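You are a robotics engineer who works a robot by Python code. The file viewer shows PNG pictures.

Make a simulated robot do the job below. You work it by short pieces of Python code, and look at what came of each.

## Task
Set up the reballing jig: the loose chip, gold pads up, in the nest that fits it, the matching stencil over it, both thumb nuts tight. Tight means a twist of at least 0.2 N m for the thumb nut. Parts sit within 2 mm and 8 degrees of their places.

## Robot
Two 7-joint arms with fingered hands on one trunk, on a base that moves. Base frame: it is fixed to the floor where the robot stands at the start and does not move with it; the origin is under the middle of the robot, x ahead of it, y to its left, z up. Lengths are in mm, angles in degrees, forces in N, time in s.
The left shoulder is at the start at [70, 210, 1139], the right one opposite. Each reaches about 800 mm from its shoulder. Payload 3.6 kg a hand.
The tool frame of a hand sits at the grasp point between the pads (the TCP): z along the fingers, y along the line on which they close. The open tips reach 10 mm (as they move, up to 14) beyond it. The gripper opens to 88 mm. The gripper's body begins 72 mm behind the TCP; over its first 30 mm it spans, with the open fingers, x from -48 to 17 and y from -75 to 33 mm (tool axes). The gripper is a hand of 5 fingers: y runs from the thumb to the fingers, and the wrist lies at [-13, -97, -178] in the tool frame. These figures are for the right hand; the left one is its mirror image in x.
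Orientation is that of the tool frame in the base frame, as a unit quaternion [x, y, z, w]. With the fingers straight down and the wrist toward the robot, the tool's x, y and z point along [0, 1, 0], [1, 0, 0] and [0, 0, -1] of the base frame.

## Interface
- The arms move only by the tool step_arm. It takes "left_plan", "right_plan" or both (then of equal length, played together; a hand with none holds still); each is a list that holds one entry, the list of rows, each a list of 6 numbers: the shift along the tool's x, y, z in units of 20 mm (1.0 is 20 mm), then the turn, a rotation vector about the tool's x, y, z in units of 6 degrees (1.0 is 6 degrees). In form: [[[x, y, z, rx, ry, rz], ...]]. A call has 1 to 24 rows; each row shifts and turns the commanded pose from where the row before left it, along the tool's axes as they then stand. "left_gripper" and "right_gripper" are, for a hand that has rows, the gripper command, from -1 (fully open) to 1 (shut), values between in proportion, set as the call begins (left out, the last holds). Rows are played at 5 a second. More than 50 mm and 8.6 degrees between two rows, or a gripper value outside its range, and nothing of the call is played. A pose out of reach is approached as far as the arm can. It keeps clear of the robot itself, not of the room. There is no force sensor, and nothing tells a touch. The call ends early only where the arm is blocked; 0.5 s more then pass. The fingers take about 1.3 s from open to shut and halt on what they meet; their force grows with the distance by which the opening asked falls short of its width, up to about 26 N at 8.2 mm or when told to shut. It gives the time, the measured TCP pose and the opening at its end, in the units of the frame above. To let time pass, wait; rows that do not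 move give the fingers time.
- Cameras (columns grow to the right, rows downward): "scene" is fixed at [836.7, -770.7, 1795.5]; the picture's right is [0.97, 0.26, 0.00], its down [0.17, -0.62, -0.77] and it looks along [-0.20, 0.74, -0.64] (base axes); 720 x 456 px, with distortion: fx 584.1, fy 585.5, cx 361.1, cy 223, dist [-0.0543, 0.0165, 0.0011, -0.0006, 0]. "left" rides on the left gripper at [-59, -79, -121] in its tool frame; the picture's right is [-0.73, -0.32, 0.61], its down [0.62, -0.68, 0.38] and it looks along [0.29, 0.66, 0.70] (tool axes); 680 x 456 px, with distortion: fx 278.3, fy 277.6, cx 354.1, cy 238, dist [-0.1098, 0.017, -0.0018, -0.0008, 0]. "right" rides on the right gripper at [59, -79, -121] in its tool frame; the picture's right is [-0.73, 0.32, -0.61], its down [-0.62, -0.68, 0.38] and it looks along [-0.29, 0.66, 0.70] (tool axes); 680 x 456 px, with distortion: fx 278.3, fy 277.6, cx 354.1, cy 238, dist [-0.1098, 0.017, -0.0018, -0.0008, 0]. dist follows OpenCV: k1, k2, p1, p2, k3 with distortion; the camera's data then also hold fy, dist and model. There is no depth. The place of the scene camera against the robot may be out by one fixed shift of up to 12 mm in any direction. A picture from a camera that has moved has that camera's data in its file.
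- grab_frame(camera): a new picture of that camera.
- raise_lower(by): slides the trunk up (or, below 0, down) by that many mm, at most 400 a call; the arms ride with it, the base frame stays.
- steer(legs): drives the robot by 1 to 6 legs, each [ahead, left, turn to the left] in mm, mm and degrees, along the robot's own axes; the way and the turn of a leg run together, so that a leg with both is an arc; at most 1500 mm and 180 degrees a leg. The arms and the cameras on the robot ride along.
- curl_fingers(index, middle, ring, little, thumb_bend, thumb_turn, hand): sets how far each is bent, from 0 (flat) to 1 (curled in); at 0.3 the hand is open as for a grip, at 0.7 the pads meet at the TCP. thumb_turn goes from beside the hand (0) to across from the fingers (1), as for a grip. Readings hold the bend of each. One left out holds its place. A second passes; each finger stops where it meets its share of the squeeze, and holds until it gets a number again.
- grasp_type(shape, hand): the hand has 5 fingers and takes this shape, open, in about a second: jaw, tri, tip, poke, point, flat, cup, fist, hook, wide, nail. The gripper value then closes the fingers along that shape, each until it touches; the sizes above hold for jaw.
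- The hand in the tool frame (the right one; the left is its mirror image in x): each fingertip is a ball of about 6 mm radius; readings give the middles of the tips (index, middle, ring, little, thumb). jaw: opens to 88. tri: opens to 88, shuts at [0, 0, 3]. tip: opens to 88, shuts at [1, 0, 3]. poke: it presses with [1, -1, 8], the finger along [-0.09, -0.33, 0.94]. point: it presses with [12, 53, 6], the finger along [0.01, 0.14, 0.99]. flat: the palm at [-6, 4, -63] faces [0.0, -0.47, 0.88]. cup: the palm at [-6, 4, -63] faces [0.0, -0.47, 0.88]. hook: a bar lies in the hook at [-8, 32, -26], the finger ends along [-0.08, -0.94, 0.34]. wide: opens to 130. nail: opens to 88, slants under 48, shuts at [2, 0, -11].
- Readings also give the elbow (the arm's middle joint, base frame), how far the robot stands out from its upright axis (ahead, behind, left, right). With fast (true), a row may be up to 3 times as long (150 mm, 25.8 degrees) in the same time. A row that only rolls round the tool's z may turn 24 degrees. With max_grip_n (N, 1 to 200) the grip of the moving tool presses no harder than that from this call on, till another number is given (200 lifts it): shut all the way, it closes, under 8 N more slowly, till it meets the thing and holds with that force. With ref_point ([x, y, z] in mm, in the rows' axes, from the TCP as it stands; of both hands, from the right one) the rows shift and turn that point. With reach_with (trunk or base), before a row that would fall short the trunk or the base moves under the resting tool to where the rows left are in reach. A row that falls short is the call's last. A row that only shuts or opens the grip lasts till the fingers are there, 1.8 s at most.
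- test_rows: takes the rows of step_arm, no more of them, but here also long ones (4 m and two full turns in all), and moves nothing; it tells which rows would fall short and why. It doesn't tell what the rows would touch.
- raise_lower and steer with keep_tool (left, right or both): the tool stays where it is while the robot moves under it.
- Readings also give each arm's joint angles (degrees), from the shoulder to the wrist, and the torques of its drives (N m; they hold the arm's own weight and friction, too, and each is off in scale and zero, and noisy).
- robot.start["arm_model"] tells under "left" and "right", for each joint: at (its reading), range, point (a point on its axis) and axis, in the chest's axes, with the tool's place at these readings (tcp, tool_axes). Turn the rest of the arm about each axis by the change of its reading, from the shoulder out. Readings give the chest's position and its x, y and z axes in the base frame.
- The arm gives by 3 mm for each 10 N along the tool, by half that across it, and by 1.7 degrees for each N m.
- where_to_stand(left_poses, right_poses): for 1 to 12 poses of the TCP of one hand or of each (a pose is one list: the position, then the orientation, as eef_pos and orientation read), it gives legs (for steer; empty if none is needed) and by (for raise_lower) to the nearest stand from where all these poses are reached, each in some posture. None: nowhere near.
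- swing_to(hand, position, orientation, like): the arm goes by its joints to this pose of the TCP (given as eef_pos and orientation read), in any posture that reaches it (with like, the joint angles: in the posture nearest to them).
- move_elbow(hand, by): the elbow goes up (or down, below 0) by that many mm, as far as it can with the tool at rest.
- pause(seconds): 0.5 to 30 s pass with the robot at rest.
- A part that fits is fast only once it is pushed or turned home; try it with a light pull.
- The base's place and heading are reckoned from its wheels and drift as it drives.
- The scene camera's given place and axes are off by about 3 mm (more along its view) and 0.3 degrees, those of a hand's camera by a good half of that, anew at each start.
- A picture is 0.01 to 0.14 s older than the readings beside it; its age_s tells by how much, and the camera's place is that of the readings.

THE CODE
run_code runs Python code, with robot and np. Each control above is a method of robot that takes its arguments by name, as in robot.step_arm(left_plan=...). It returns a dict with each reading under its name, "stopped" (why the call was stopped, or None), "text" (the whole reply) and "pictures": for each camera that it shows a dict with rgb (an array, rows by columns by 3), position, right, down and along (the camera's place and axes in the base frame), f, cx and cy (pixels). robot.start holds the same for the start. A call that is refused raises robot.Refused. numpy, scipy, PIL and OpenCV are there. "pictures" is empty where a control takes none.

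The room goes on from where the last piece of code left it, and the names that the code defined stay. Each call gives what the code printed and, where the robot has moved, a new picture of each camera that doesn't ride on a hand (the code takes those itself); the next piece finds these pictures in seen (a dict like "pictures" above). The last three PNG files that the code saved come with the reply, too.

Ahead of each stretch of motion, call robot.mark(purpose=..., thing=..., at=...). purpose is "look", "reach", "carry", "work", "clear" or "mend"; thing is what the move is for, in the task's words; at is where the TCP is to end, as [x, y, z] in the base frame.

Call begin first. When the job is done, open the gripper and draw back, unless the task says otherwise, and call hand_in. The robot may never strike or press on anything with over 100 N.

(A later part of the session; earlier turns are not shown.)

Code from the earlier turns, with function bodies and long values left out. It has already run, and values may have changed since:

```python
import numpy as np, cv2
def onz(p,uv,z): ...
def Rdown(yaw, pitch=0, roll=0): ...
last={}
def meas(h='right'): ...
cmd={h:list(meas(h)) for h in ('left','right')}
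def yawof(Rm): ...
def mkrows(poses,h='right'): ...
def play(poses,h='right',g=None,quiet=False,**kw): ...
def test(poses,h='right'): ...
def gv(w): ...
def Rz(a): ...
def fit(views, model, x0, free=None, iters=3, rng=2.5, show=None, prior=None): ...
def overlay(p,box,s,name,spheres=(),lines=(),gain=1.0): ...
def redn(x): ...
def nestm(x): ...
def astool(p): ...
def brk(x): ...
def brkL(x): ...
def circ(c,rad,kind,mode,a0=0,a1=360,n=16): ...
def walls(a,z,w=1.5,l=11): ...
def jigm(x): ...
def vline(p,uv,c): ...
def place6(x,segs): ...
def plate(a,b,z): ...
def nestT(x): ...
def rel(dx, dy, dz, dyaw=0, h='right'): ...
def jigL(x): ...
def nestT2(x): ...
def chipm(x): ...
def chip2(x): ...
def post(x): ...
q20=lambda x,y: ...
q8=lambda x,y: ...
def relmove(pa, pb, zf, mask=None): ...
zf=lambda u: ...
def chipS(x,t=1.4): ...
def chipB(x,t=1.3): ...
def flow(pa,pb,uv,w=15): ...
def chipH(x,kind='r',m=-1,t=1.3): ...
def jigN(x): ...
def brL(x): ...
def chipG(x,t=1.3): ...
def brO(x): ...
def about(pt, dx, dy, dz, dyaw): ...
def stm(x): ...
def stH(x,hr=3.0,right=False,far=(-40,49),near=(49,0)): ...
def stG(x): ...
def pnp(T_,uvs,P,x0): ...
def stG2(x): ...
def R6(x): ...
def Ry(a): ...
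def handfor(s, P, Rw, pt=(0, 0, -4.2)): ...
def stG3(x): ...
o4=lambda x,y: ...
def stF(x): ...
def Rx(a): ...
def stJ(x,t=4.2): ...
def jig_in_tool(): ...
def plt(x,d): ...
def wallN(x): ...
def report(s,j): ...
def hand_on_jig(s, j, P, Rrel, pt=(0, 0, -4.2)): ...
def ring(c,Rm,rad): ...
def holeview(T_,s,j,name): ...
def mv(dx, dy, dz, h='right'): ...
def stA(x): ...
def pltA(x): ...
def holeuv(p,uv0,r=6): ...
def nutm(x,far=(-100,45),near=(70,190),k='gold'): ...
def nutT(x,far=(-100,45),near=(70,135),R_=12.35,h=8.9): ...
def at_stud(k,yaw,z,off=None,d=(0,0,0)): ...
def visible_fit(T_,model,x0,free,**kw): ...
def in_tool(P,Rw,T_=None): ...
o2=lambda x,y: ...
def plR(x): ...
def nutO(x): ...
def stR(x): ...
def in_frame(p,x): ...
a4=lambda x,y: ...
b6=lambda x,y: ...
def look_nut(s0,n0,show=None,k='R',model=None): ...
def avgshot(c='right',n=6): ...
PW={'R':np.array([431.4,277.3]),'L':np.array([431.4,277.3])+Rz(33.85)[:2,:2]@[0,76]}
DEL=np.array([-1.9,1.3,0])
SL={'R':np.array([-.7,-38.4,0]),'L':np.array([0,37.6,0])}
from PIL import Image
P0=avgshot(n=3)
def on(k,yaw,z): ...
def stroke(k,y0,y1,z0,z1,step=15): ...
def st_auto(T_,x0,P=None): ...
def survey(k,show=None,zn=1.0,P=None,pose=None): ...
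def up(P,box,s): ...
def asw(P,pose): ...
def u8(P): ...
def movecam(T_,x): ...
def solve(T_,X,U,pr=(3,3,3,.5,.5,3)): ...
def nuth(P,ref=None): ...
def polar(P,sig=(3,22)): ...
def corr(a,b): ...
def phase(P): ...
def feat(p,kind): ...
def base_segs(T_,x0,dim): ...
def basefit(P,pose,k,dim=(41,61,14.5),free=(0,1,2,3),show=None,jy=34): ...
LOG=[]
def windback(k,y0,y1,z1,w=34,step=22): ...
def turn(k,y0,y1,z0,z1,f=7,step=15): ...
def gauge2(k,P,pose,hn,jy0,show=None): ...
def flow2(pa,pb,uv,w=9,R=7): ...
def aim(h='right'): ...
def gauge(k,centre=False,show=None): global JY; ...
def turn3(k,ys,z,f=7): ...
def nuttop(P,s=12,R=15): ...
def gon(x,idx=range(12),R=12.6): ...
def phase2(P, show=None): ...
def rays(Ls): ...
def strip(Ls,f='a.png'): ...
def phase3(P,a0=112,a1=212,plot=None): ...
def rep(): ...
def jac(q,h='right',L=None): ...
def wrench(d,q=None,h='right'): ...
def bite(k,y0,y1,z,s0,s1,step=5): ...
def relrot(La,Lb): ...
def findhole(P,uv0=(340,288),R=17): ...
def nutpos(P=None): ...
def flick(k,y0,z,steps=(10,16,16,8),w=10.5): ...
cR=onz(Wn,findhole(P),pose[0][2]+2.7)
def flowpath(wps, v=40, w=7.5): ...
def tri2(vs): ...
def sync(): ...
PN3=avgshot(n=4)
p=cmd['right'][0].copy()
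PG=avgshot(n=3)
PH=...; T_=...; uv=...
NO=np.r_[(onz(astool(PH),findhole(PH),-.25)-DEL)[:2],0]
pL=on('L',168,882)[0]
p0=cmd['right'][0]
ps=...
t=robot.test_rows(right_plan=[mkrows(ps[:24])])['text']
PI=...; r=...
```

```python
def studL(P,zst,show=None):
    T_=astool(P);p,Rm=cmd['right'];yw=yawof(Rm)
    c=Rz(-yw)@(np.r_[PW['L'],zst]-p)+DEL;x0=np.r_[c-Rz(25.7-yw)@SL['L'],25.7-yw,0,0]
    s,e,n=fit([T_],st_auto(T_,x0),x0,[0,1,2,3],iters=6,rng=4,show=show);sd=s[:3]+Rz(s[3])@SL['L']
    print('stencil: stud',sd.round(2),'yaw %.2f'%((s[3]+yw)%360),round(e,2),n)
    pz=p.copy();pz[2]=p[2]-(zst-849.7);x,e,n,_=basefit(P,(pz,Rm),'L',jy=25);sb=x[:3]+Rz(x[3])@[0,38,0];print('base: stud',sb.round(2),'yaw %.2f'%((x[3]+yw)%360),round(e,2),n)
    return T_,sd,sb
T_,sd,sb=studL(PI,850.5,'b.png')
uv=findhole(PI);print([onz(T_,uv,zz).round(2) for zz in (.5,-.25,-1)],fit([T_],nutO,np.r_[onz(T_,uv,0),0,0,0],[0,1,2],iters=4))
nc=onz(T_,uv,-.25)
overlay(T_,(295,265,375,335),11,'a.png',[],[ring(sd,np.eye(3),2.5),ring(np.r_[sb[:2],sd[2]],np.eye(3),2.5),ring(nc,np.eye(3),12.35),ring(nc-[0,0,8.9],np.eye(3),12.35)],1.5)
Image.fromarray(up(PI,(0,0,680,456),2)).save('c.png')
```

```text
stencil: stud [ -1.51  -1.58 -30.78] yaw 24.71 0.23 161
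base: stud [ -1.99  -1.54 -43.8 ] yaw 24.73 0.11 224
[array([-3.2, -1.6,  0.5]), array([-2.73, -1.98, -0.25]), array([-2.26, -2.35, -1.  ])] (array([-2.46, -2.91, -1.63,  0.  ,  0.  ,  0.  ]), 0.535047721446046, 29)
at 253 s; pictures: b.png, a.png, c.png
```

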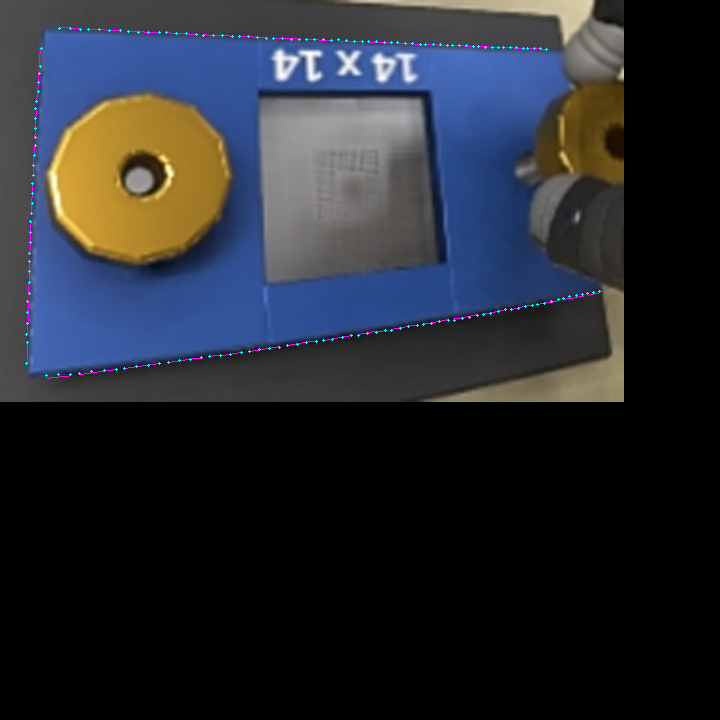

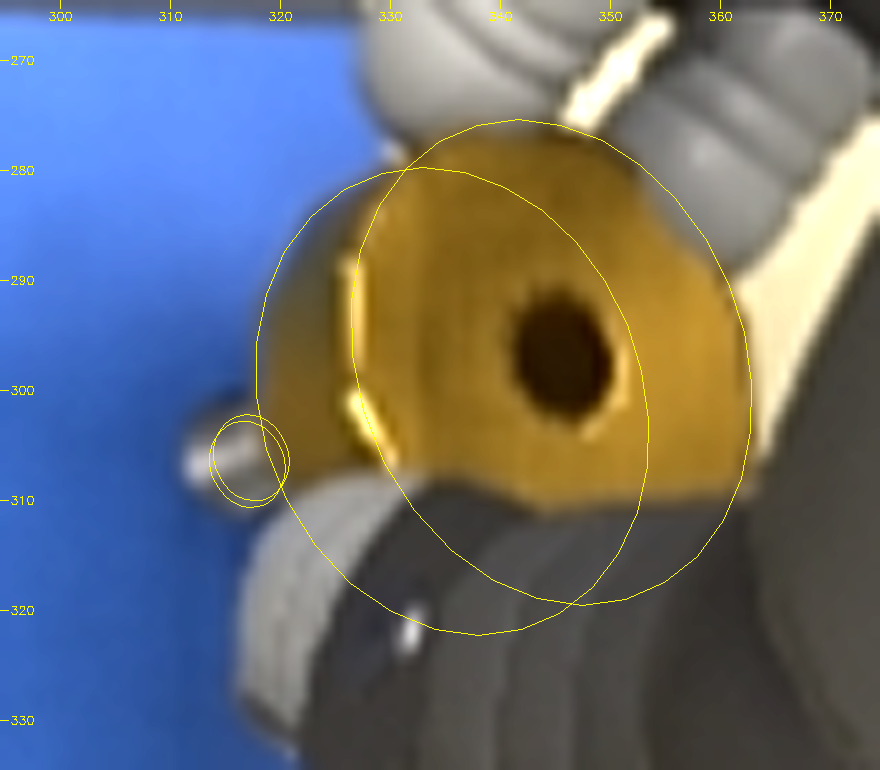

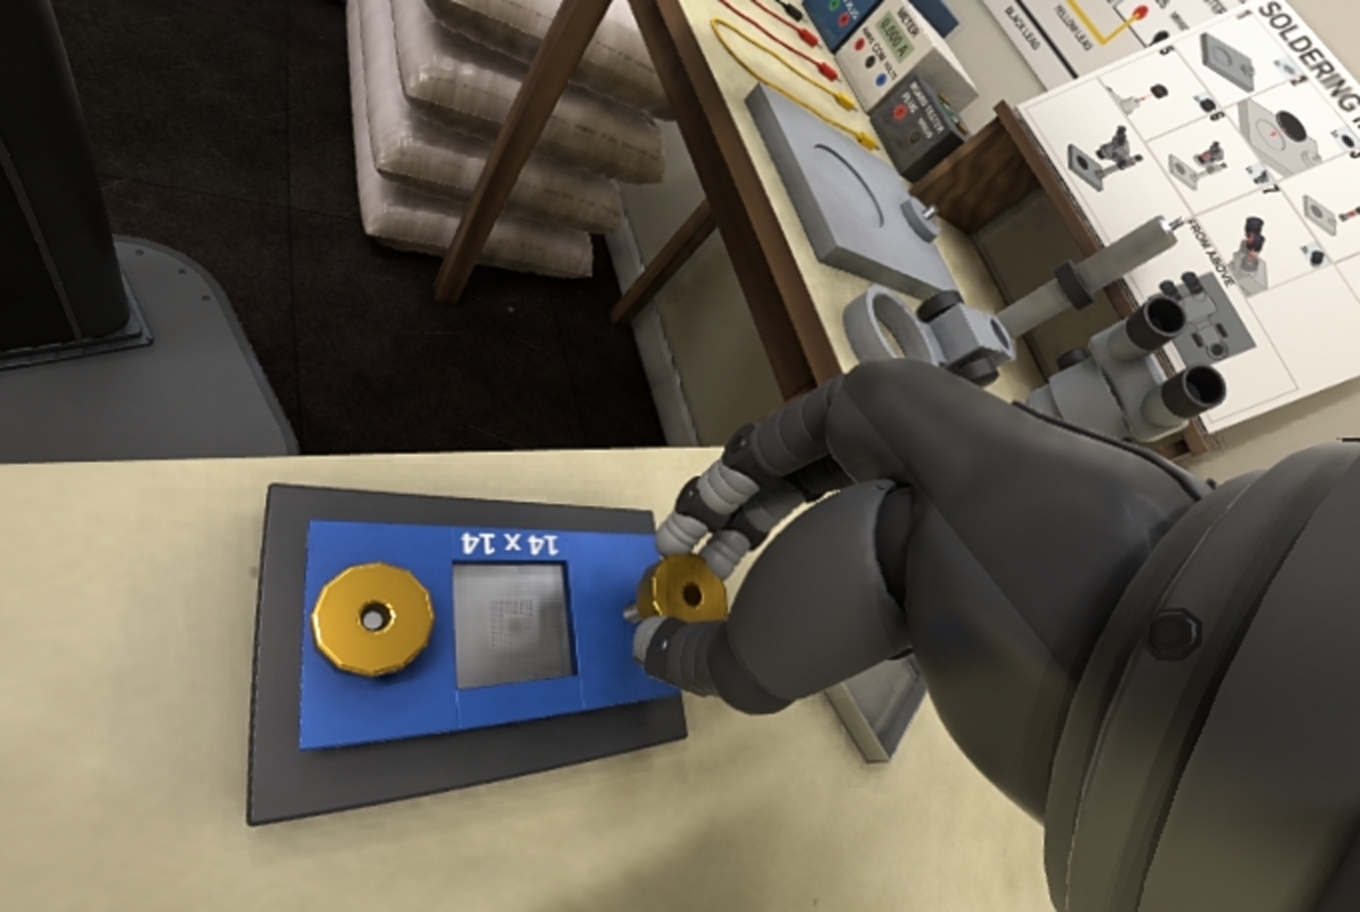

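```python
p=cmd['right'][0]+Rz(168)@np.array([.8,.5,0])
r=play([(np.r_[p[:2],zz],Rdown(168)) for zz in (880,877.5,875.5,873.7,872)]);print(last['right_joint torques'])
PJ=avgshot(n=4);T_,sd,sb=studL(PJ,851.5)
uv=findhole(PJ);print(uv,onz(T_,uv,-.25).round(2));nc=onz(T_,uv,-.25)
overlay(T_,(295,265,375,335),11,'a.png',[],[ring(sd,np.eye(3),2.5),ring(nc,np.eye(3),12.35),ring(nc-[0,0,8.9],np.eye(3),12.35)],1.5)
```

```text
t 254.5 stop None pos [383.4 348.1 874.2] cmd [382.7 347.8 872. ] yaw 168.3 roterr [-0.07  0.09  0.3 ] w 16.3 tips [8.2, 12.2, 3.1] [-0.1, -17.2, 1.8]
[14.51, -1.99, 6.26, 0.59, 0.24, 0.32, -0.01]
stencil: stud [ -3.48  -1.87 -19.95] yaw 24.67 0.27 156
base: stud [ -4.03  -1.83 -32.8 ] yaw 24.71 0.17 222
[345.34 296.88] [-2.76 -1.94 -0.25]
at 254 s; pictures: scene, a.png
```

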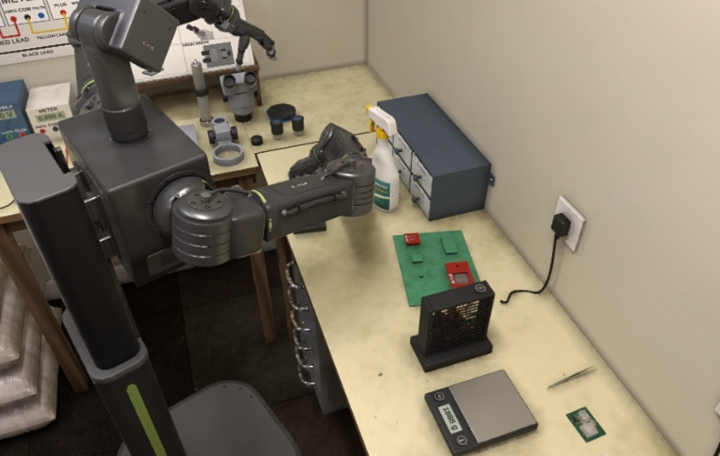

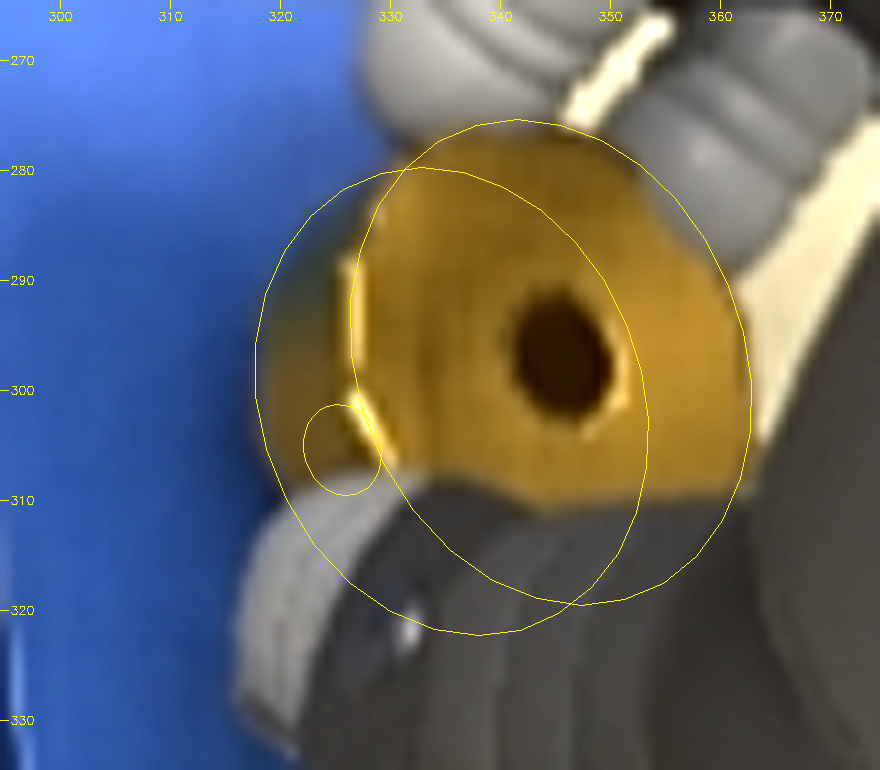

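```python
p=cmd['right'][0]+Rz(168)@np.array([-.5,0,0])
r=play([(np.r_[p[:2],zz],Rdown(168)) for zz in (871,869.7,868.3)]);print(last['right_joint torques'])
PK=avgshot(n=4);T_,sd,sb=studL(PK,851.5)
uv=findhole(PK);print(uv,onz(T_,uv,-.25).round(2));nc=onz(T_,uv,-.25)
overlay(T_,(295,265,375,335),11,'a.png',[],[ring(sd,np.eye(3),2.5),ring(nc,np.eye(3),12.35),ring(nc-[0,0,8.9],np.eye(3),12.35)],1.5)
PW['L']=(cmd['right'][0]+Rz(168)@NO)[:2];print(PW['L'])
for y1 in (0,10,20,30):
    print(y1,robot.test_rows(right_plan=[mkrows(stroke('L',168,y1,868.3,867.8,15))])['text'][:330])
```

```text
t 255.4 stop None pos [382.2 348.7 870.2] cmd [383.2 347.7 868.3] yaw 168.3 roterr [-0.07  0.09  0.3 ] w 16.5 tips [8.1, 11.4, 4.2] [-0.1, -17.2, 1.8]
[15.0, -0.51, 6.54, 0.53, 0.06, 0.24, 0.03]
stencil: stud [ -3.2   -1.51 -16.17] yaw 24.63 0.26 148
base: stud [ -3.72  -1.48 -28.96] yaw 24.72 0.11 218
[345.04 296.47] [-2.67 -1.67 -0.25]
[384.9  350.47]
0 right hand would fall short: row 12, 13 (row 12: joint 2, 6 at its end (1 is at the shoulder); short by 2.0 mm and 12.0 degrees; no clear posture reaches the last pose from here; it does with the base 71.0 mm ahead and 71.0 to the left; it does with the tool turned by [0.0, 15.0, 0.0] degrees about the base axes; with reach_with
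10 right hand would fall short: row 11, 12 (row 11: joint 2, 6 at its end (1 is at the shoulder); short by 1.0 mm and 3.0 degrees; no clear posture reaches the last pose from here; it does with the base 71.0 mm ahead and 71.0 to the left; it does with the tool turned by [-3.0, 15.0, 0.0] degrees about the base axes; with reach_with
20 every row is in reach
right fingertips at the last pose, as now bent (base frame): [[393.0, 366.0, 866.0], [400.0, 352.0, 866.0], [388.0, 333.0, 925.0], [390.0, 323.0, 928.0], [369.0, 348.0, 868.0]]
30 every row is in reach
right fingertips at the last pose, as now bent (base frame): [[391.0, 367.0, 865.0], [400.0, 355.0, 865.0], [392.0, 334.0, 924.0], [396.0, 325.0, 928.0], [370.0, 346.0, 867.0]]
at 255 s; pictures: scene, a.png
```

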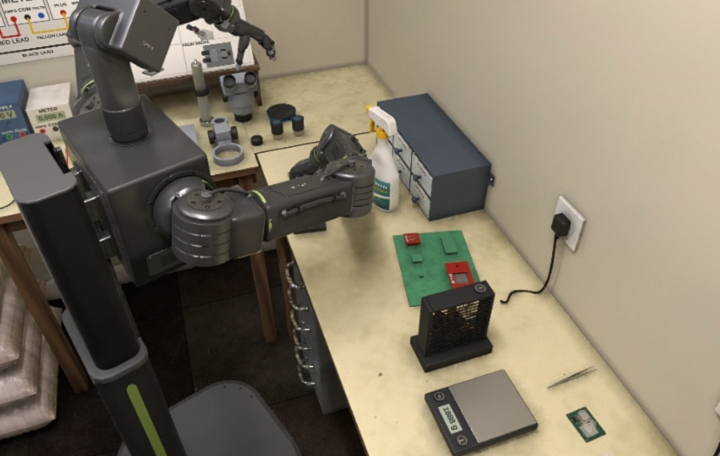

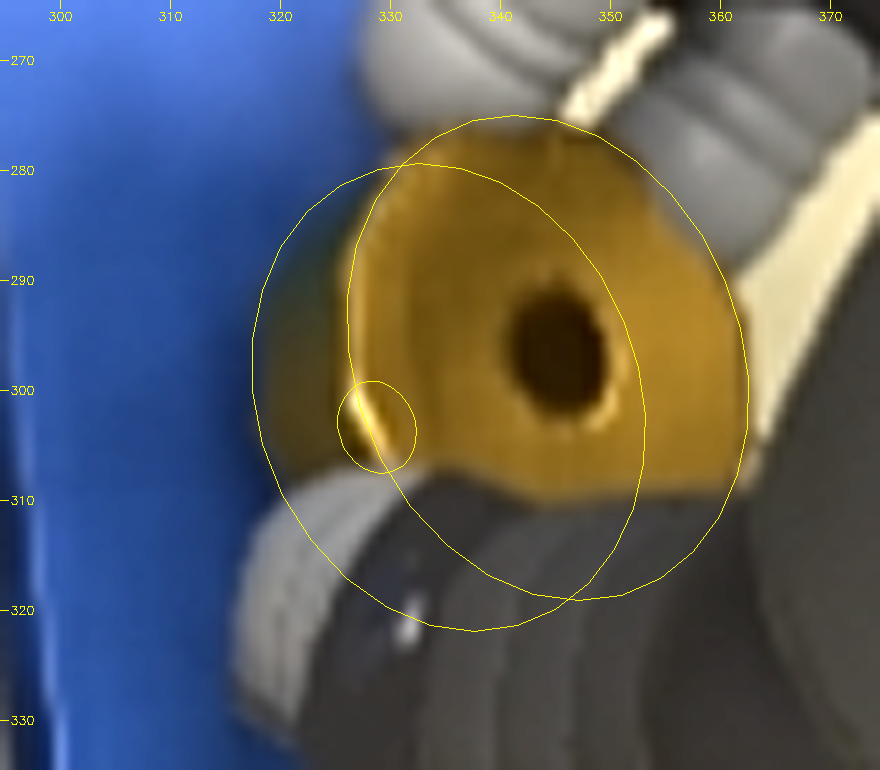

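```python
JY=24.7;HN=30.3
gauge('L')
robot.mark(purpose='work',thing='thumb nut on the left stud',at=[float(v) for v in on('L',22,867)[0]])
ps=[on('L',168,867.5)]+stroke('L',168,22,867.3,866.9,15)
try:
    r=play(ps,g=1,max_grip_n=7);print('short' in r['text'])
    gauge('L');nutpos();strip(LOG[-2:])
except robot.Refused as e: print(e)
```

```text
t 255 yaw 168 z 868.3 nut in tool [-3.7 -0.9  1.3] world [385.4 349.5] | jigyaw 24.72 rms 0.11 | nut 29.90 miss 0.9 ph [-13.6, 0.03] tq7 0.03 w 16.5 aim [0.1 0.4 1.6]
t 258.3 stop None pos [384.6 354.9 870.2] cmd [384.8 353.7 866.9] yaw 22.0 roterr [-0.13  0.22  0.02] w 16.5 tips [8.1, 11.4, 4.2] [-0.1, -17.2, 1.8]
False
t 258 yaw 22 z 866.9 nut in tool [-3.4 -1.1  1.5] world [384.3 350.9] | jigyaw 24.84 rms 0.13 | nut 29.34 miss 3.9 ph [8.1, 0.09] tq7 0.02 w 16.5 aim [-0.   0.5  1.9]
  nut [-3.68 -0.9   1.73] 0.35 hole@2.7 [-4.17 -0.48  2.7 ]
at 258 s; pictures: scene, a.png
```

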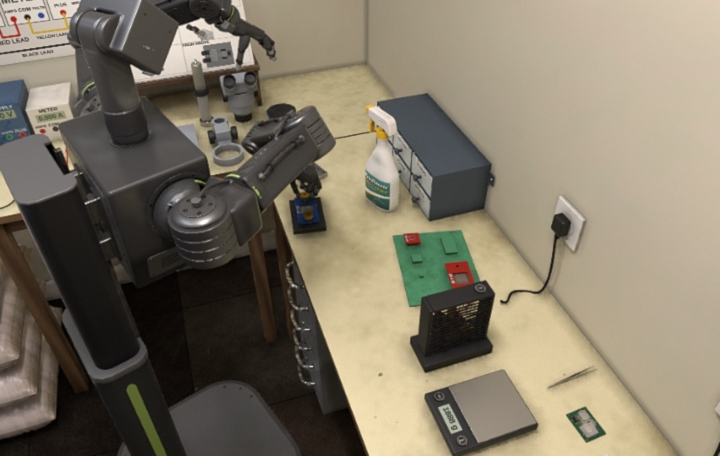

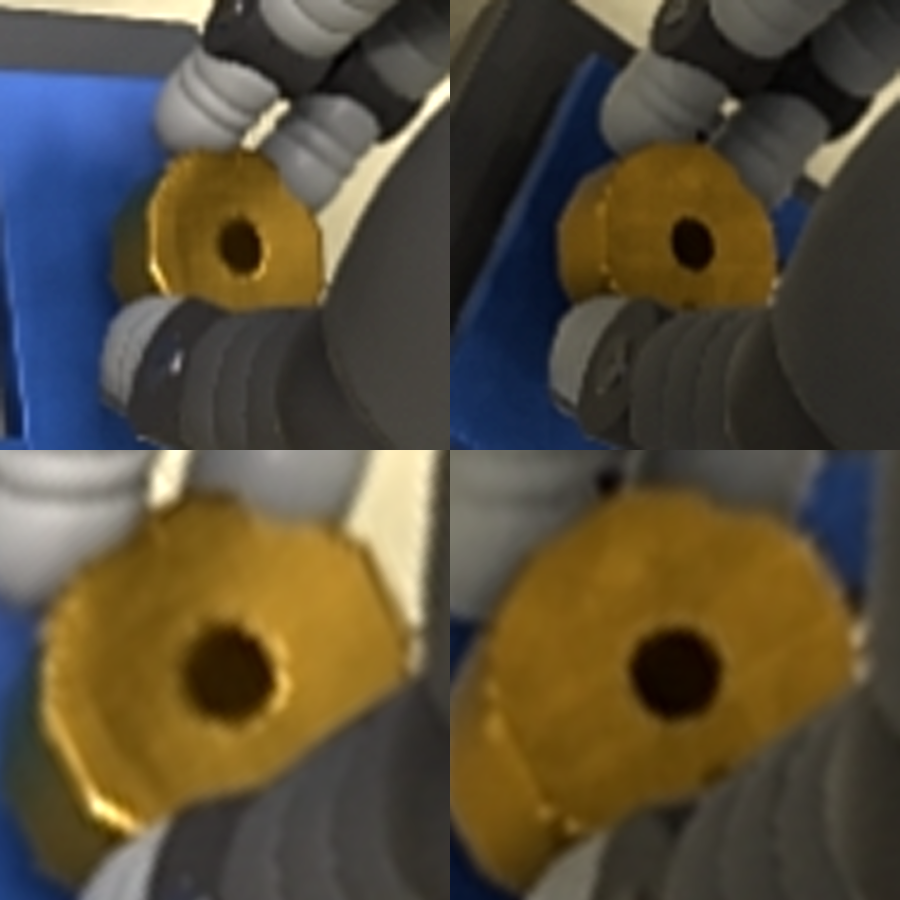

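```python
NO=np.array([-.6,-1.0,0]);PW['L']=np.array([384.8,350.3]);z=866.2;Y0,Y1=168,24
def chk(r):
    if r['stopped'] or 'short' in r['text']:
        print('!!',r['stopped'],[l for l in r['text'].split('\n') if 'short' in l]);return False
    return True
def back(k,z):
    ya=yawof(cmd['right'][1])%360;ps=stroke(k,ya,Y0,cmd['right'][0][2],z,20);d=cmd['right'][0]-on(k,ya,cmd['right'][0][2])[0];n=len(ps)
    ps=[(p+d*(1-(i+1)/n),R_) for i,(p,R_) in enumerate(ps)]
    return play([tuple(cmd['right'])]+ps,g=gv(36),quiet=True)
def cycle(k,n):
    global z,HN
    for i in range(n):
        if not chk(back(k,z)): return False
        dj,z2,e=gauge(k);L=LOG[-1];c=onz(astool(L[0]),findhole(L[0]),2.3)-DEL-NO;print('   off',c[:2].round(1),'ph',phase3(L[0]),'in jig %.1f'%((phase3(L[0])[0]-Y0+L[3])%30))
        if abs(dj)>2 or np.hypot(*c[:2])>2.6: return False
        if not chk(play([tuple(cmd['right'])]+stroke(k,Y0,Y1,z,z-.32,15),g=gv(11),max_grip_n=8,quiet=True)): return False
        z-=.32;HN-=.32;PW[k]=PW[k]+.5*(Rz(Y0)@np.r_[c[:2],0])[:2]
        P=avgshot(n=1);c=onz(astool(P),findhole(P),2.3)-DEL-NO;print('   end off',c[:2].round(1),[last['right_fingertips'][j] for j in (0,1,4)])
        if np.hypot(*c[:2])>3.5: return False
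    return True
HN=30.0
print(cycle('L',4))
Image.fromarray(np.hstack([up(L[0],(295,250,380,340),4) for L in LOG[-4:]])).save('a.png')
```

```text
t 262 yaw 168 z 866.2 nut in tool [-2.4  0.2  3.1] world [384.8 350.4] | jigyaw 25.18 rms 0.12 | nut 29.70 miss 1.1 ph [11.3, 0.17] tq7 0.0 w 35.9 aim [-0.4  0.8  1.8]
   off [ 0.6 -0.5] ph (7.5, 0.118, 0.243) in jig 14.7
   end off [-0.6  0.3] [[8.0, 12.1, 3.1], [-7.5, 14.6, 4.1], [0.0, -16.9, 2.6]]
t 270 yaw 168 z 865.9 nut in tool [-3.3  0.6  2.8] world [385.3 350.2] | jigyaw 25.03 rms 0.12 | nut 29.14 miss 0.9 ph [-1.7, 0.13] tq7 0.0 w 36.1 aim [0.1 0.8 2.2]
   off [-0.5  0. ] ph (26.0, 0.08, 0.248) in jig 3.0
   end off [-0.8  0.2] [[8.7, 11.5, 3.3], [-7.1, 14.7, 3.1], [1.1, -16.9, 3.0]]
t 277 yaw 168 z 865.6 nut in tool [-3.9  0.6  2.9] world [386.2 350. ] | jigyaw 24.94 rms 0.12 | nut 28.70 miss 0.7 ph [-14.6, 0.1] tq7 0.01 w 33.9 aim [0.4 0.1 2.8]
   off [-1. -0.] ph (11.0, 0.083, 0.197) in jig 17.9
   end off [-0.5  1.3] [[6.9, 13.4, 3.2], [-7.5, 15.4, 2.0], [0.9, -17.3, 1.9]]
t 284 yaw 168 z 865.2 nut in tool [-2.4  1.3  1.6] world [385.1 349.5] | jigyaw 24.96 rms 0.13 | nut 28.56 miss 1.1 ph [-2.5, 0.19] tq7 -0.02 w 36.7 aim [0.4 0.5 2.9]
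   off [-0.4  1.3] ph (23.5, 0.084, 0.213) in jig 0.5
   end off [-1.3  1.7] [[6.8, 14.0, 3.0], [-6.7, 14.7, 2.0], [-0.6, -17.5, 1.9]]
True
at 287 s; pictures: scene, a.png
```

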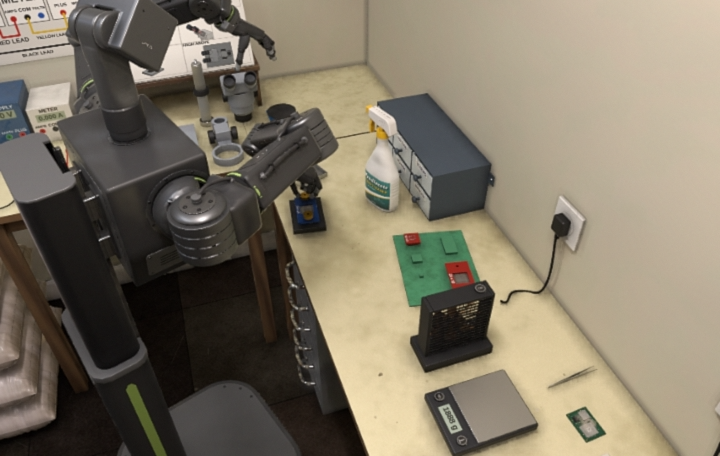

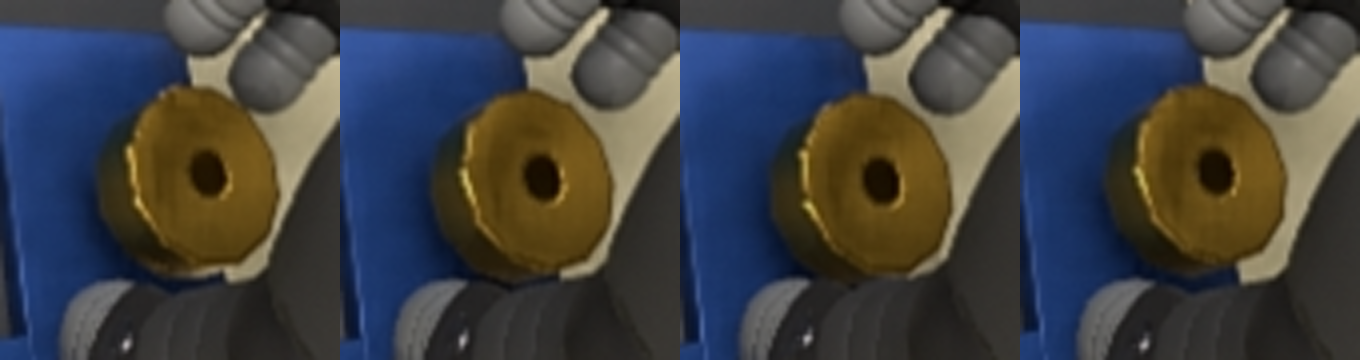

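```python
z-=.5
for i in range(4):
    ok=cycle('L',1);z-=.25
    if not ok: break
print(ok)
Image.fromarray(np.hstack([up(L[0],(295,250,380,340),4) for L in LOG[-4:]])).save('a.png')
```

```text
t 291 yaw 168 z 864.4 nut in tool [-2.   0.3  1.9] world [384.8 349.9] | jigyaw 24.99 rms 0.13 | nut 28.10 miss 1.0 ph [14.3, 0.11] tq7 -0.04 w 35.8 aim [0.4 0.3 2.7]
   off [0.3 0.2] ph (9.5, 0.084, 0.17) in jig 16.5
   end off [-1.   2.7] [[8.1, 15.3, 2.7], [-8.7, 15.0, 3.0], [-0.3, -17.5, 1.8]]
t 298 yaw 168 z 863.8 nut in tool [-1.9 -0.   2. ] world [384.6 350.2] | jigyaw 25.20 rms 0.12 | nut 27.78 miss 1.0 ph [-7.7, 0.21] tq7 -0.03 w 36.0 aim [1.1 0.4 3. ]
   off [ 0.4 -0.2] ph (19.0, 0.07, 0.198) in jig 26.2
   end off [-0.9  2. ] [[8.4, 13.8, 2.7], [-8.7, 14.2, 3.8], [1.1, -15.8, 3.1]]
t 305 yaw 168 z 863.3 nut in tool [-2.3  0.4  1.9] world [384.7 349.8] | jigyaw 24.86 rms 0.12 | nut 27.44 miss 1.1 ph [8.2, 0.06] tq7 0.04 w 36.1 aim [0.4 0.5 3.7]
   off [0.  0.3] ph (5.0, 0.079, 0.23) in jig 11.9
   end off [-0.8  2.4] [[7.8, 16.2, 2.9], [-8.2, 15.2, 3.5], [0.0, -15.5, 3.1]]
t 312 yaw 168 z 862.7 nut in tool [-2.1 -0.9  2. ] world [384.8 350.9] | jigyaw 25.08 rms 0.12 | nut 27.24 miss 1.1 ph [-8.4, 0.15] tq7 0.03 w 37.0 aim [0.6 0.1 4.2]
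   off [ 0.2 -1. ] ph (19.5, 0.055, 0.204) in jig 26.6
   end off [-1.7  1.7] [[6.4, 13.4, 3.2], [-9.1, 14.0, 2.6], [1.3, -16.6, 1.8]]
True
at 316 s; pictures: scene, a.png
```

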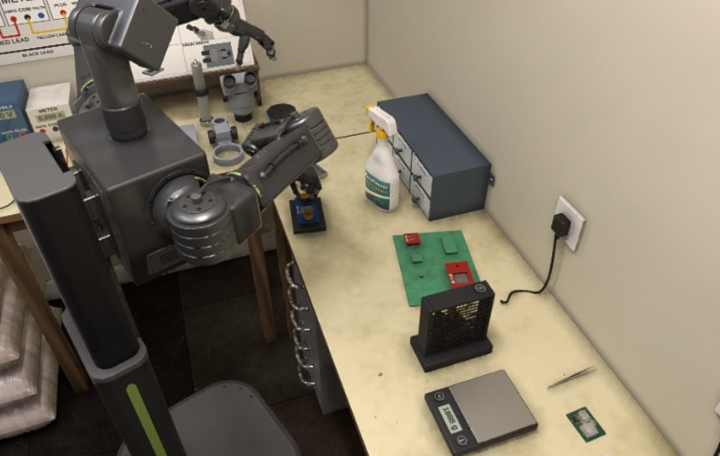

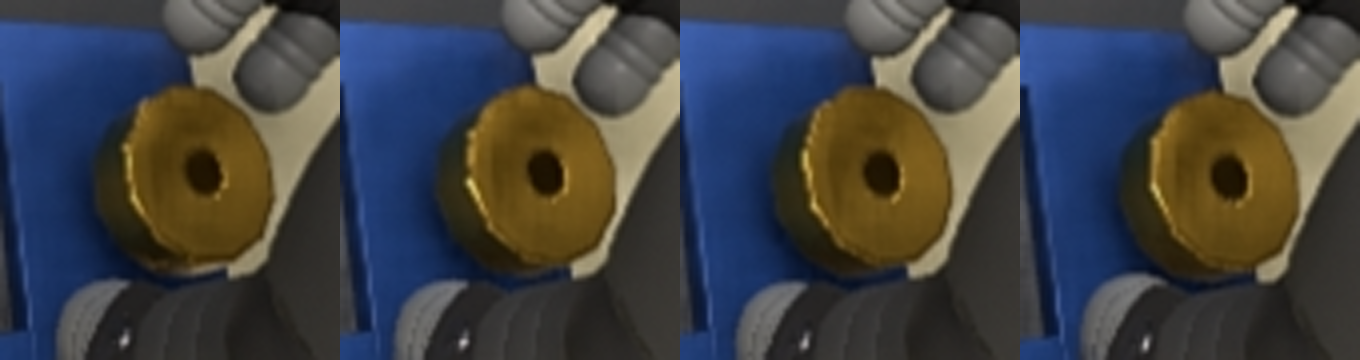

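```python
for i in range(2):
    ok=cycle('L',1);z-=.3
    if not ok: break
print(ok)
Image.fromarray(np.hstack([up(L[0],(295,250,380,340),4) for L in LOG[-4:]])).save('a.png')
```

```text
t 320 yaw 168 z 862.1 nut in tool [-1.3 -0.   0.9] world [383.9 350.7] | jigyaw 25.21 rms 0.12 | nut 26.64 miss 0.9 ph [-13.9, 0.06] tq7 -0.02 w 35.8 aim [ 0.7 -0.   5. ]
   off [0.3 0.4] ph (11.0, 0.056, 0.208) in jig 18.2
   end off [-2.5  2.7] [[8.5, 12.4, 4.4], [-6.9, 14.0, 3.1], [1.5, -16.7, 3.0]]
False
at 323 s; pictures: scene, a.png
```

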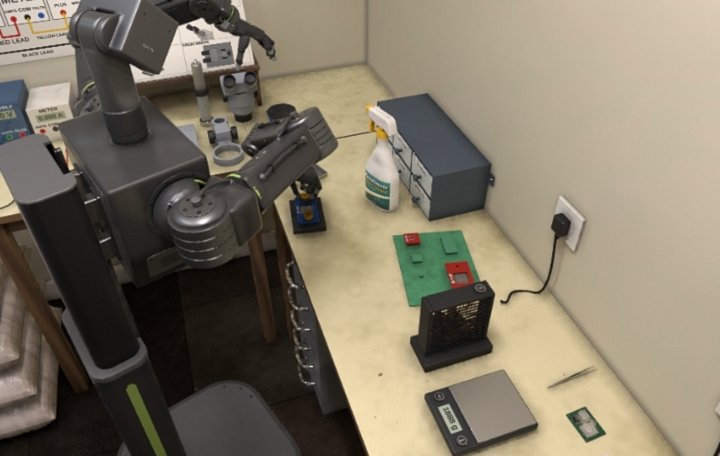

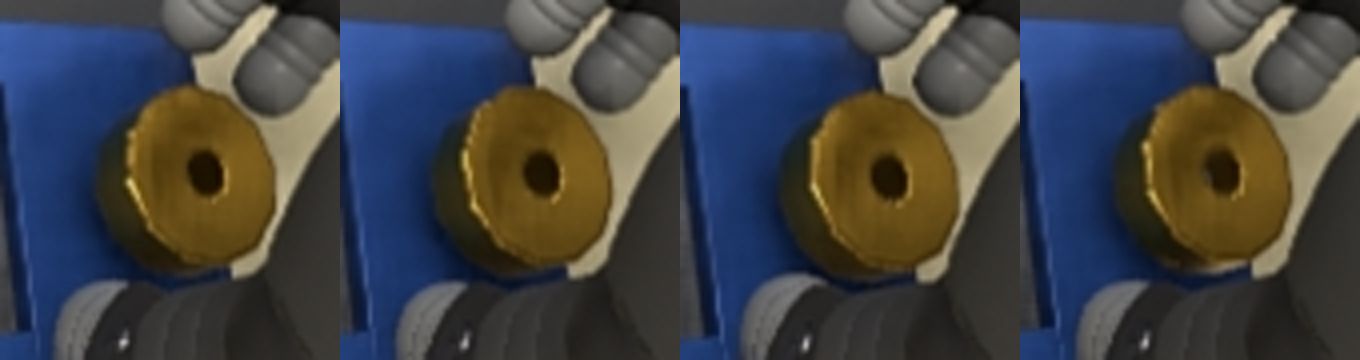

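```python
print(aim()-cmd['right'][0],meas('right')[0]-cmd['right'][0],last['right_joint angles']);nutpos(avgshot(n=3))
z=860.0;Y1=30
chk(back('L',z));dj,z2,e=gauge('L');rep();nutpos()
Image.fromarray(np.vstack([up(L[0],(140,245,390,345),5) for L in LOG[-2:]])).save('a.png')
```

```text
[ 1.32 -0.68  5.12] [0.19 0.64 6.28] [92.7, -20.1, -122.2, 75.2, 70.1, -81.2, 132.0]
  nut [-3.16  1.65 -0.91] 0.52 hole@2.7 [-5.22  3.23  2.7 ]
t 327 yaw 168 z 860.0 nut in tool [-2.3 -0.2  2.4] world [384.7 350.6] | jigyaw 25.07 rms 0.11 | nut 26.38 miss 1.0 ph [-1.5, 0.14] tq7 0.0 w 36.5 aim [ 1.1 -0.1  5.3]
  phase (26.5, 0.087, 0.224) in jig 3.6 [[8.2, 23.7, 4.3], [-7.1, 24.7, 2.4], [-0.1, -24.5, 2.5]] [14.77, -1.71, 6.43, 1.25, 0.26, 0.12, 0.0] off [ 0.3 -0.  -0.1] yawerr -0.18
  nut [ 0.31 -2.13 -1.72] 0.24 hole@2.7 [-2.49 -0.02  2.7 ]
at 327 s; pictures: scene, a.png
```

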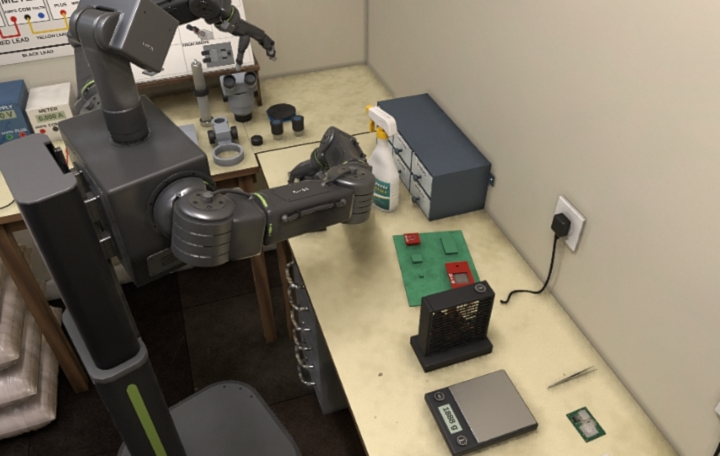

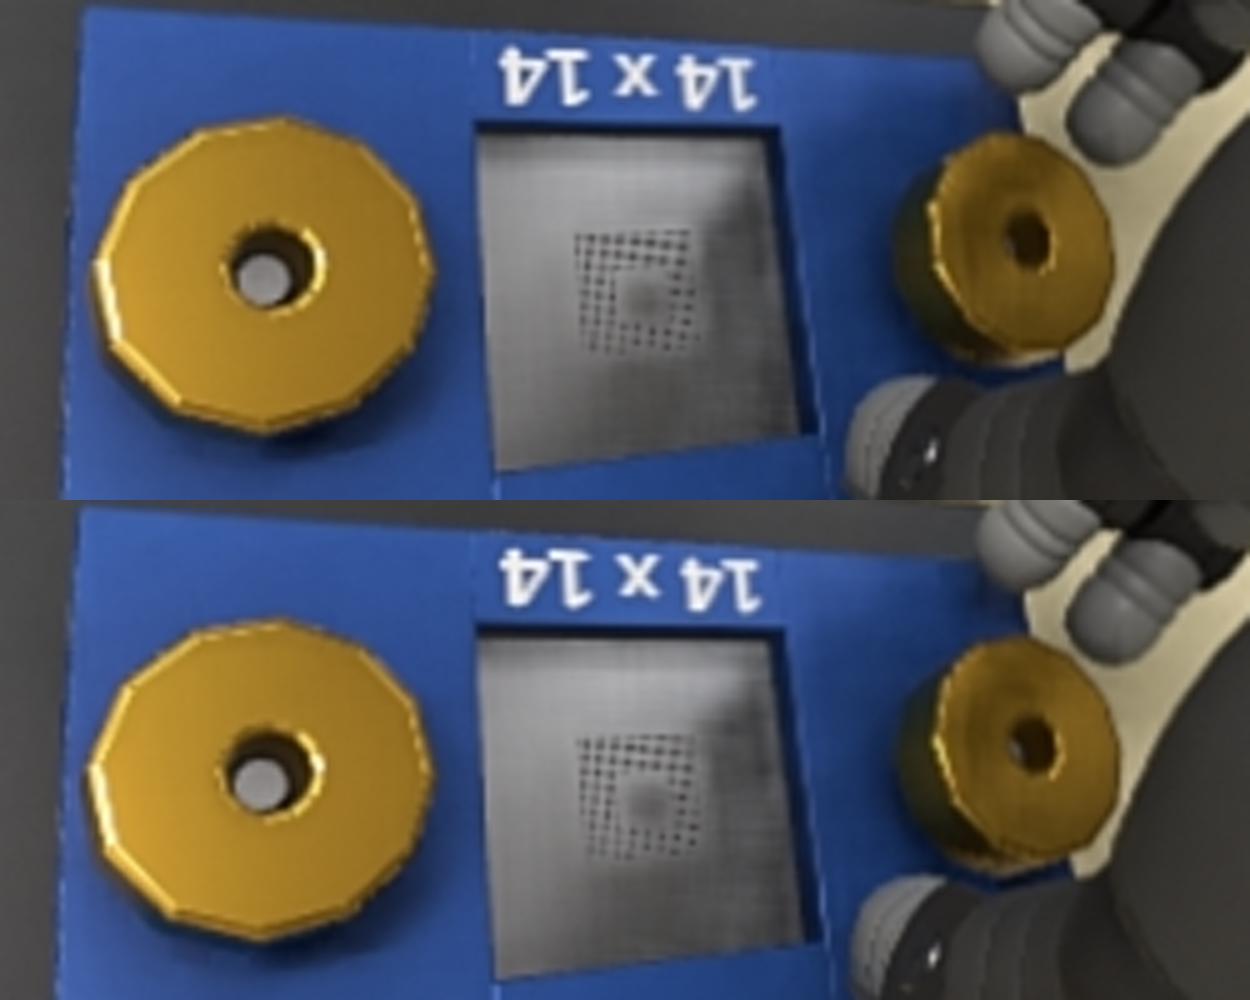

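```python
z=858.6
play([on('L',168,z)],quiet=True)
ys=[168,122,76,30];ph0=phase3(LOG[-1][0])[0];PS=[LOG[-1]]
for i in range(3):
    r=play(([on('L',168,z)] if i==0 else [])+stroke('L',ys[i],ys[i+1],z,z,15),g=gv(11),max_grip_n=8,quiet=True)
    if not chk(r): break
    P=avgshot(n=3);PS.append((P,));ph=phase3(P);c=onz(astool(P),findhole(P),2.7)-DEL-NO;lag=(ph0-ph[0]+8)%30-8
    print(ys[i+1],ph,'lag',lag,'off',c[:2].round(1),[last['right_fingertips'][j] for j in (0,1,4)],last['right_joint torques']);ph0=ph[0]
    if lag>9 or np.hypot(*c[:2])>3.5: break
strip(PS[-3:])
```

```text
122 (20.5, 0.147, 0.268) lag 6.0 off [ 1.8 -1.4] [[7.7, 13.7, 3.2], [-8.1, 16.4, 3.4], [-0.1, -15.7, 1.8]] [14.06, 2.18, 6.33, -0.4, -0.36, -0.14, -0.02]
76 (22.0, 0.118, 0.274) lag -1.5 off [ 1.4 -0.5] [[7.7, 13.7, 3.2], [-8.1, 16.4, 3.4], [-0.1, -15.7, 1.8]] [13.57, 0.91, 6.21, 0.17, -0.64, -0.89, -0.07]
30 (9.0, 0.063, 0.132) lag 13.0 off [-0.1  0.4] [[8.2, 13.9, 3.0], [-8.2, 15.3, 2.8], [-1.2, -17.1, 1.3]] [12.93, 1.09, 3.98, -0.28, -0.11, -1.24, -0.02]
at 333 s; pictures: scene, a.png
```

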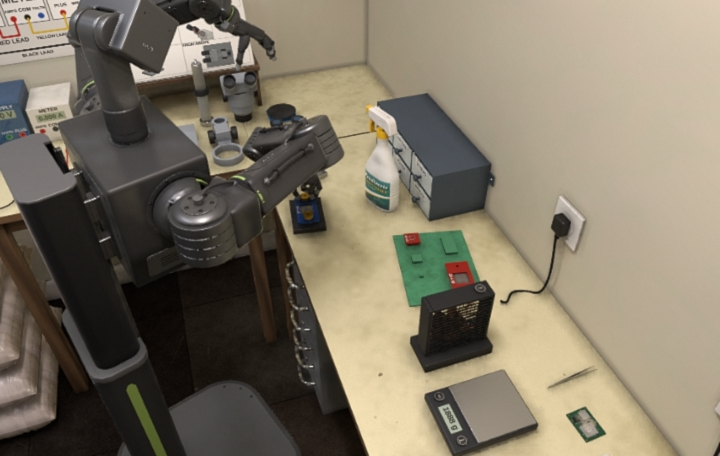

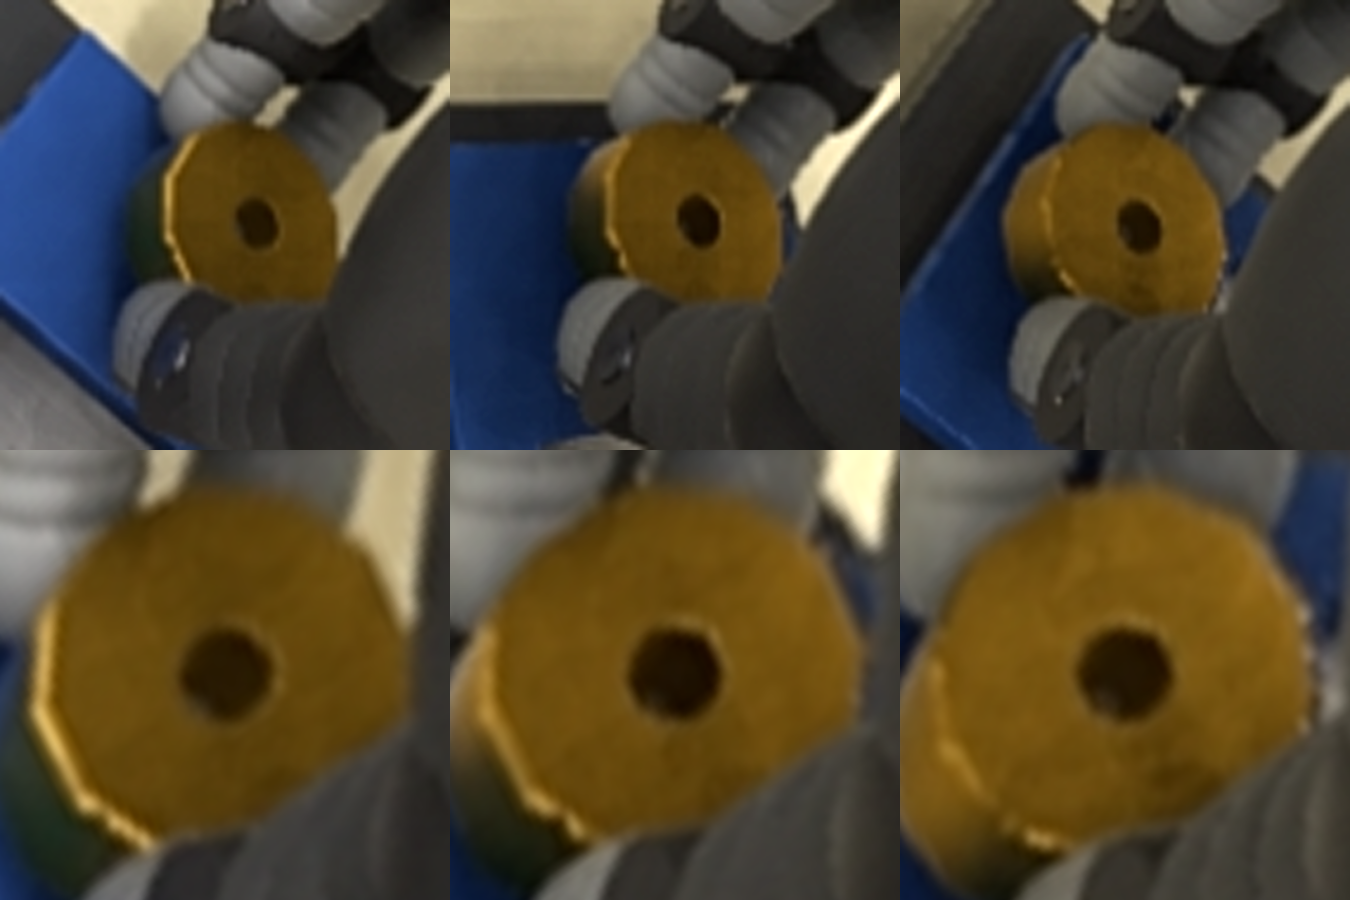

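```python
Y0=150;z=858.6
chk(back('L',z));HN=26.2;dj,z2,e=gauge('L');rep();nutpos();print(meas('right')[0])
strip(LOG[-1:])
```

```text
t 337 yaw 150 z 858.6 nut in tool [-1.  -0.4  3.3] world [383.8 351.4] | jigyaw 24.85 rms 0.10 | nut 26.28 miss 0.1 ph [7.0, 0.15] tq7 0.02 w 36.0 aim [ 1.3 -0.5  5.4]
  phase (8.0, 0.111, 0.271) in jig 2.9 [[7.0, 24.1, 4.8], [-7.6, 24.2, 2.5], [-0.4, -24.4, 2.0]] [13.65, -0.6, 6.93, 0.62, 0.19, 0.3, 0.02] off [ 0.6 -0.1 -0.6] yawerr -0.10
  nut [ 0.15 -1.33  1.59] 0.41 hole@2.7 [-0.61 -0.7   2.7 ]
[385.7 348.9 863.4]
at 337 s; pictures: scene, a.png
```

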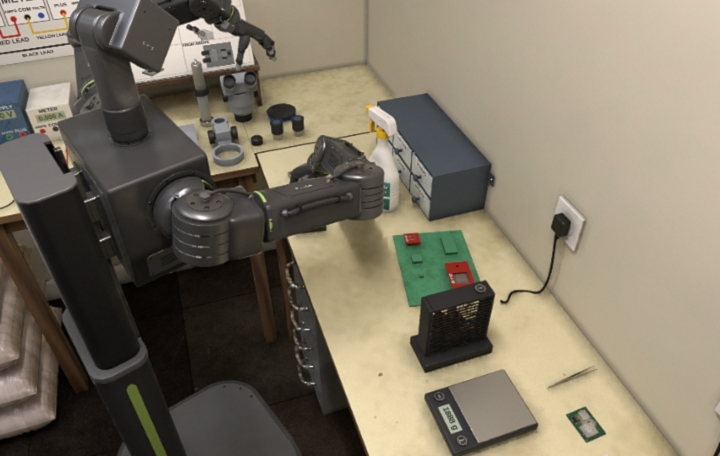

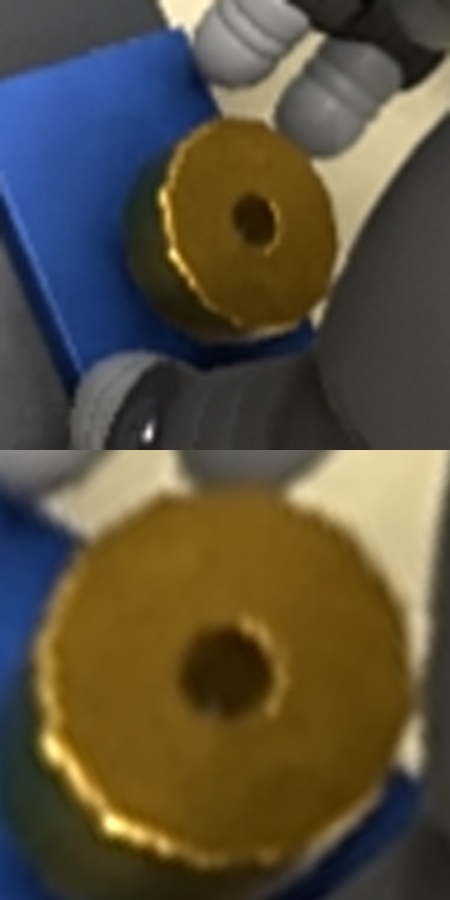

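```python
def recentre(k,yw,tgt=(-2.3,.7)):
    P=LOG[-1][0];c=onz(astool(P),findhole(P),2.7);d=Rz(yw)@np.r_[c[:2]-np.array(tgt),0];p=cmd['right'][0]+d;PW[k]=(p+Rz(yw)@NO)[:2];print('shift',d.round(1))
    return play([on(k,yw,z)],quiet=True)
z=858.2
recentre('L',150)
flick('L',150,z);strip(LOG[-2:])
```

```text
shift [-0.8  2.1  0. ]
end of twist [[8.7, 12.6, 3.5], [-6.5, 13.5, 3.3], [-5.9, -14.7, 2.0]] w 15.9 t 339.5
F,Mz [-0.43  2.34 -0.7  -0.27] +- [0.55 1.21 1.37 0.07] res [-0.17 -0.05  0.11 -0.04  0.   -0.02 -0.  ]
t 341 yaw 100 z 858.2 nut in tool [ 0.2 -0.9 -1.9] world [384.7 355. ] | jigyaw 24.80 rms 0.12 | nut 26.10 miss 0.7 ph [11.9, 0.16] tq7 0.01 w 38.8 aim [ 1.5 -0.1  6.1]
  phase (17.0, 0.11, 0.228) in jig 1.8 [[7.6, 24.4, 3.2], [-7.2, 25.3, 3.6], [-0.7, -25.6, 2.4]] [13.43, -1.12, 7.08, 0.81, -0.33, 0.35, 0.01] off [ 0.1 -1.4 -1.5] yawerr 0.10
  nut [-2.92  1.32  3.02] 0.22 hole@2.7 [-2.74  1.37  2.7 ]
at 341 s; pictures: scene, a.png
```

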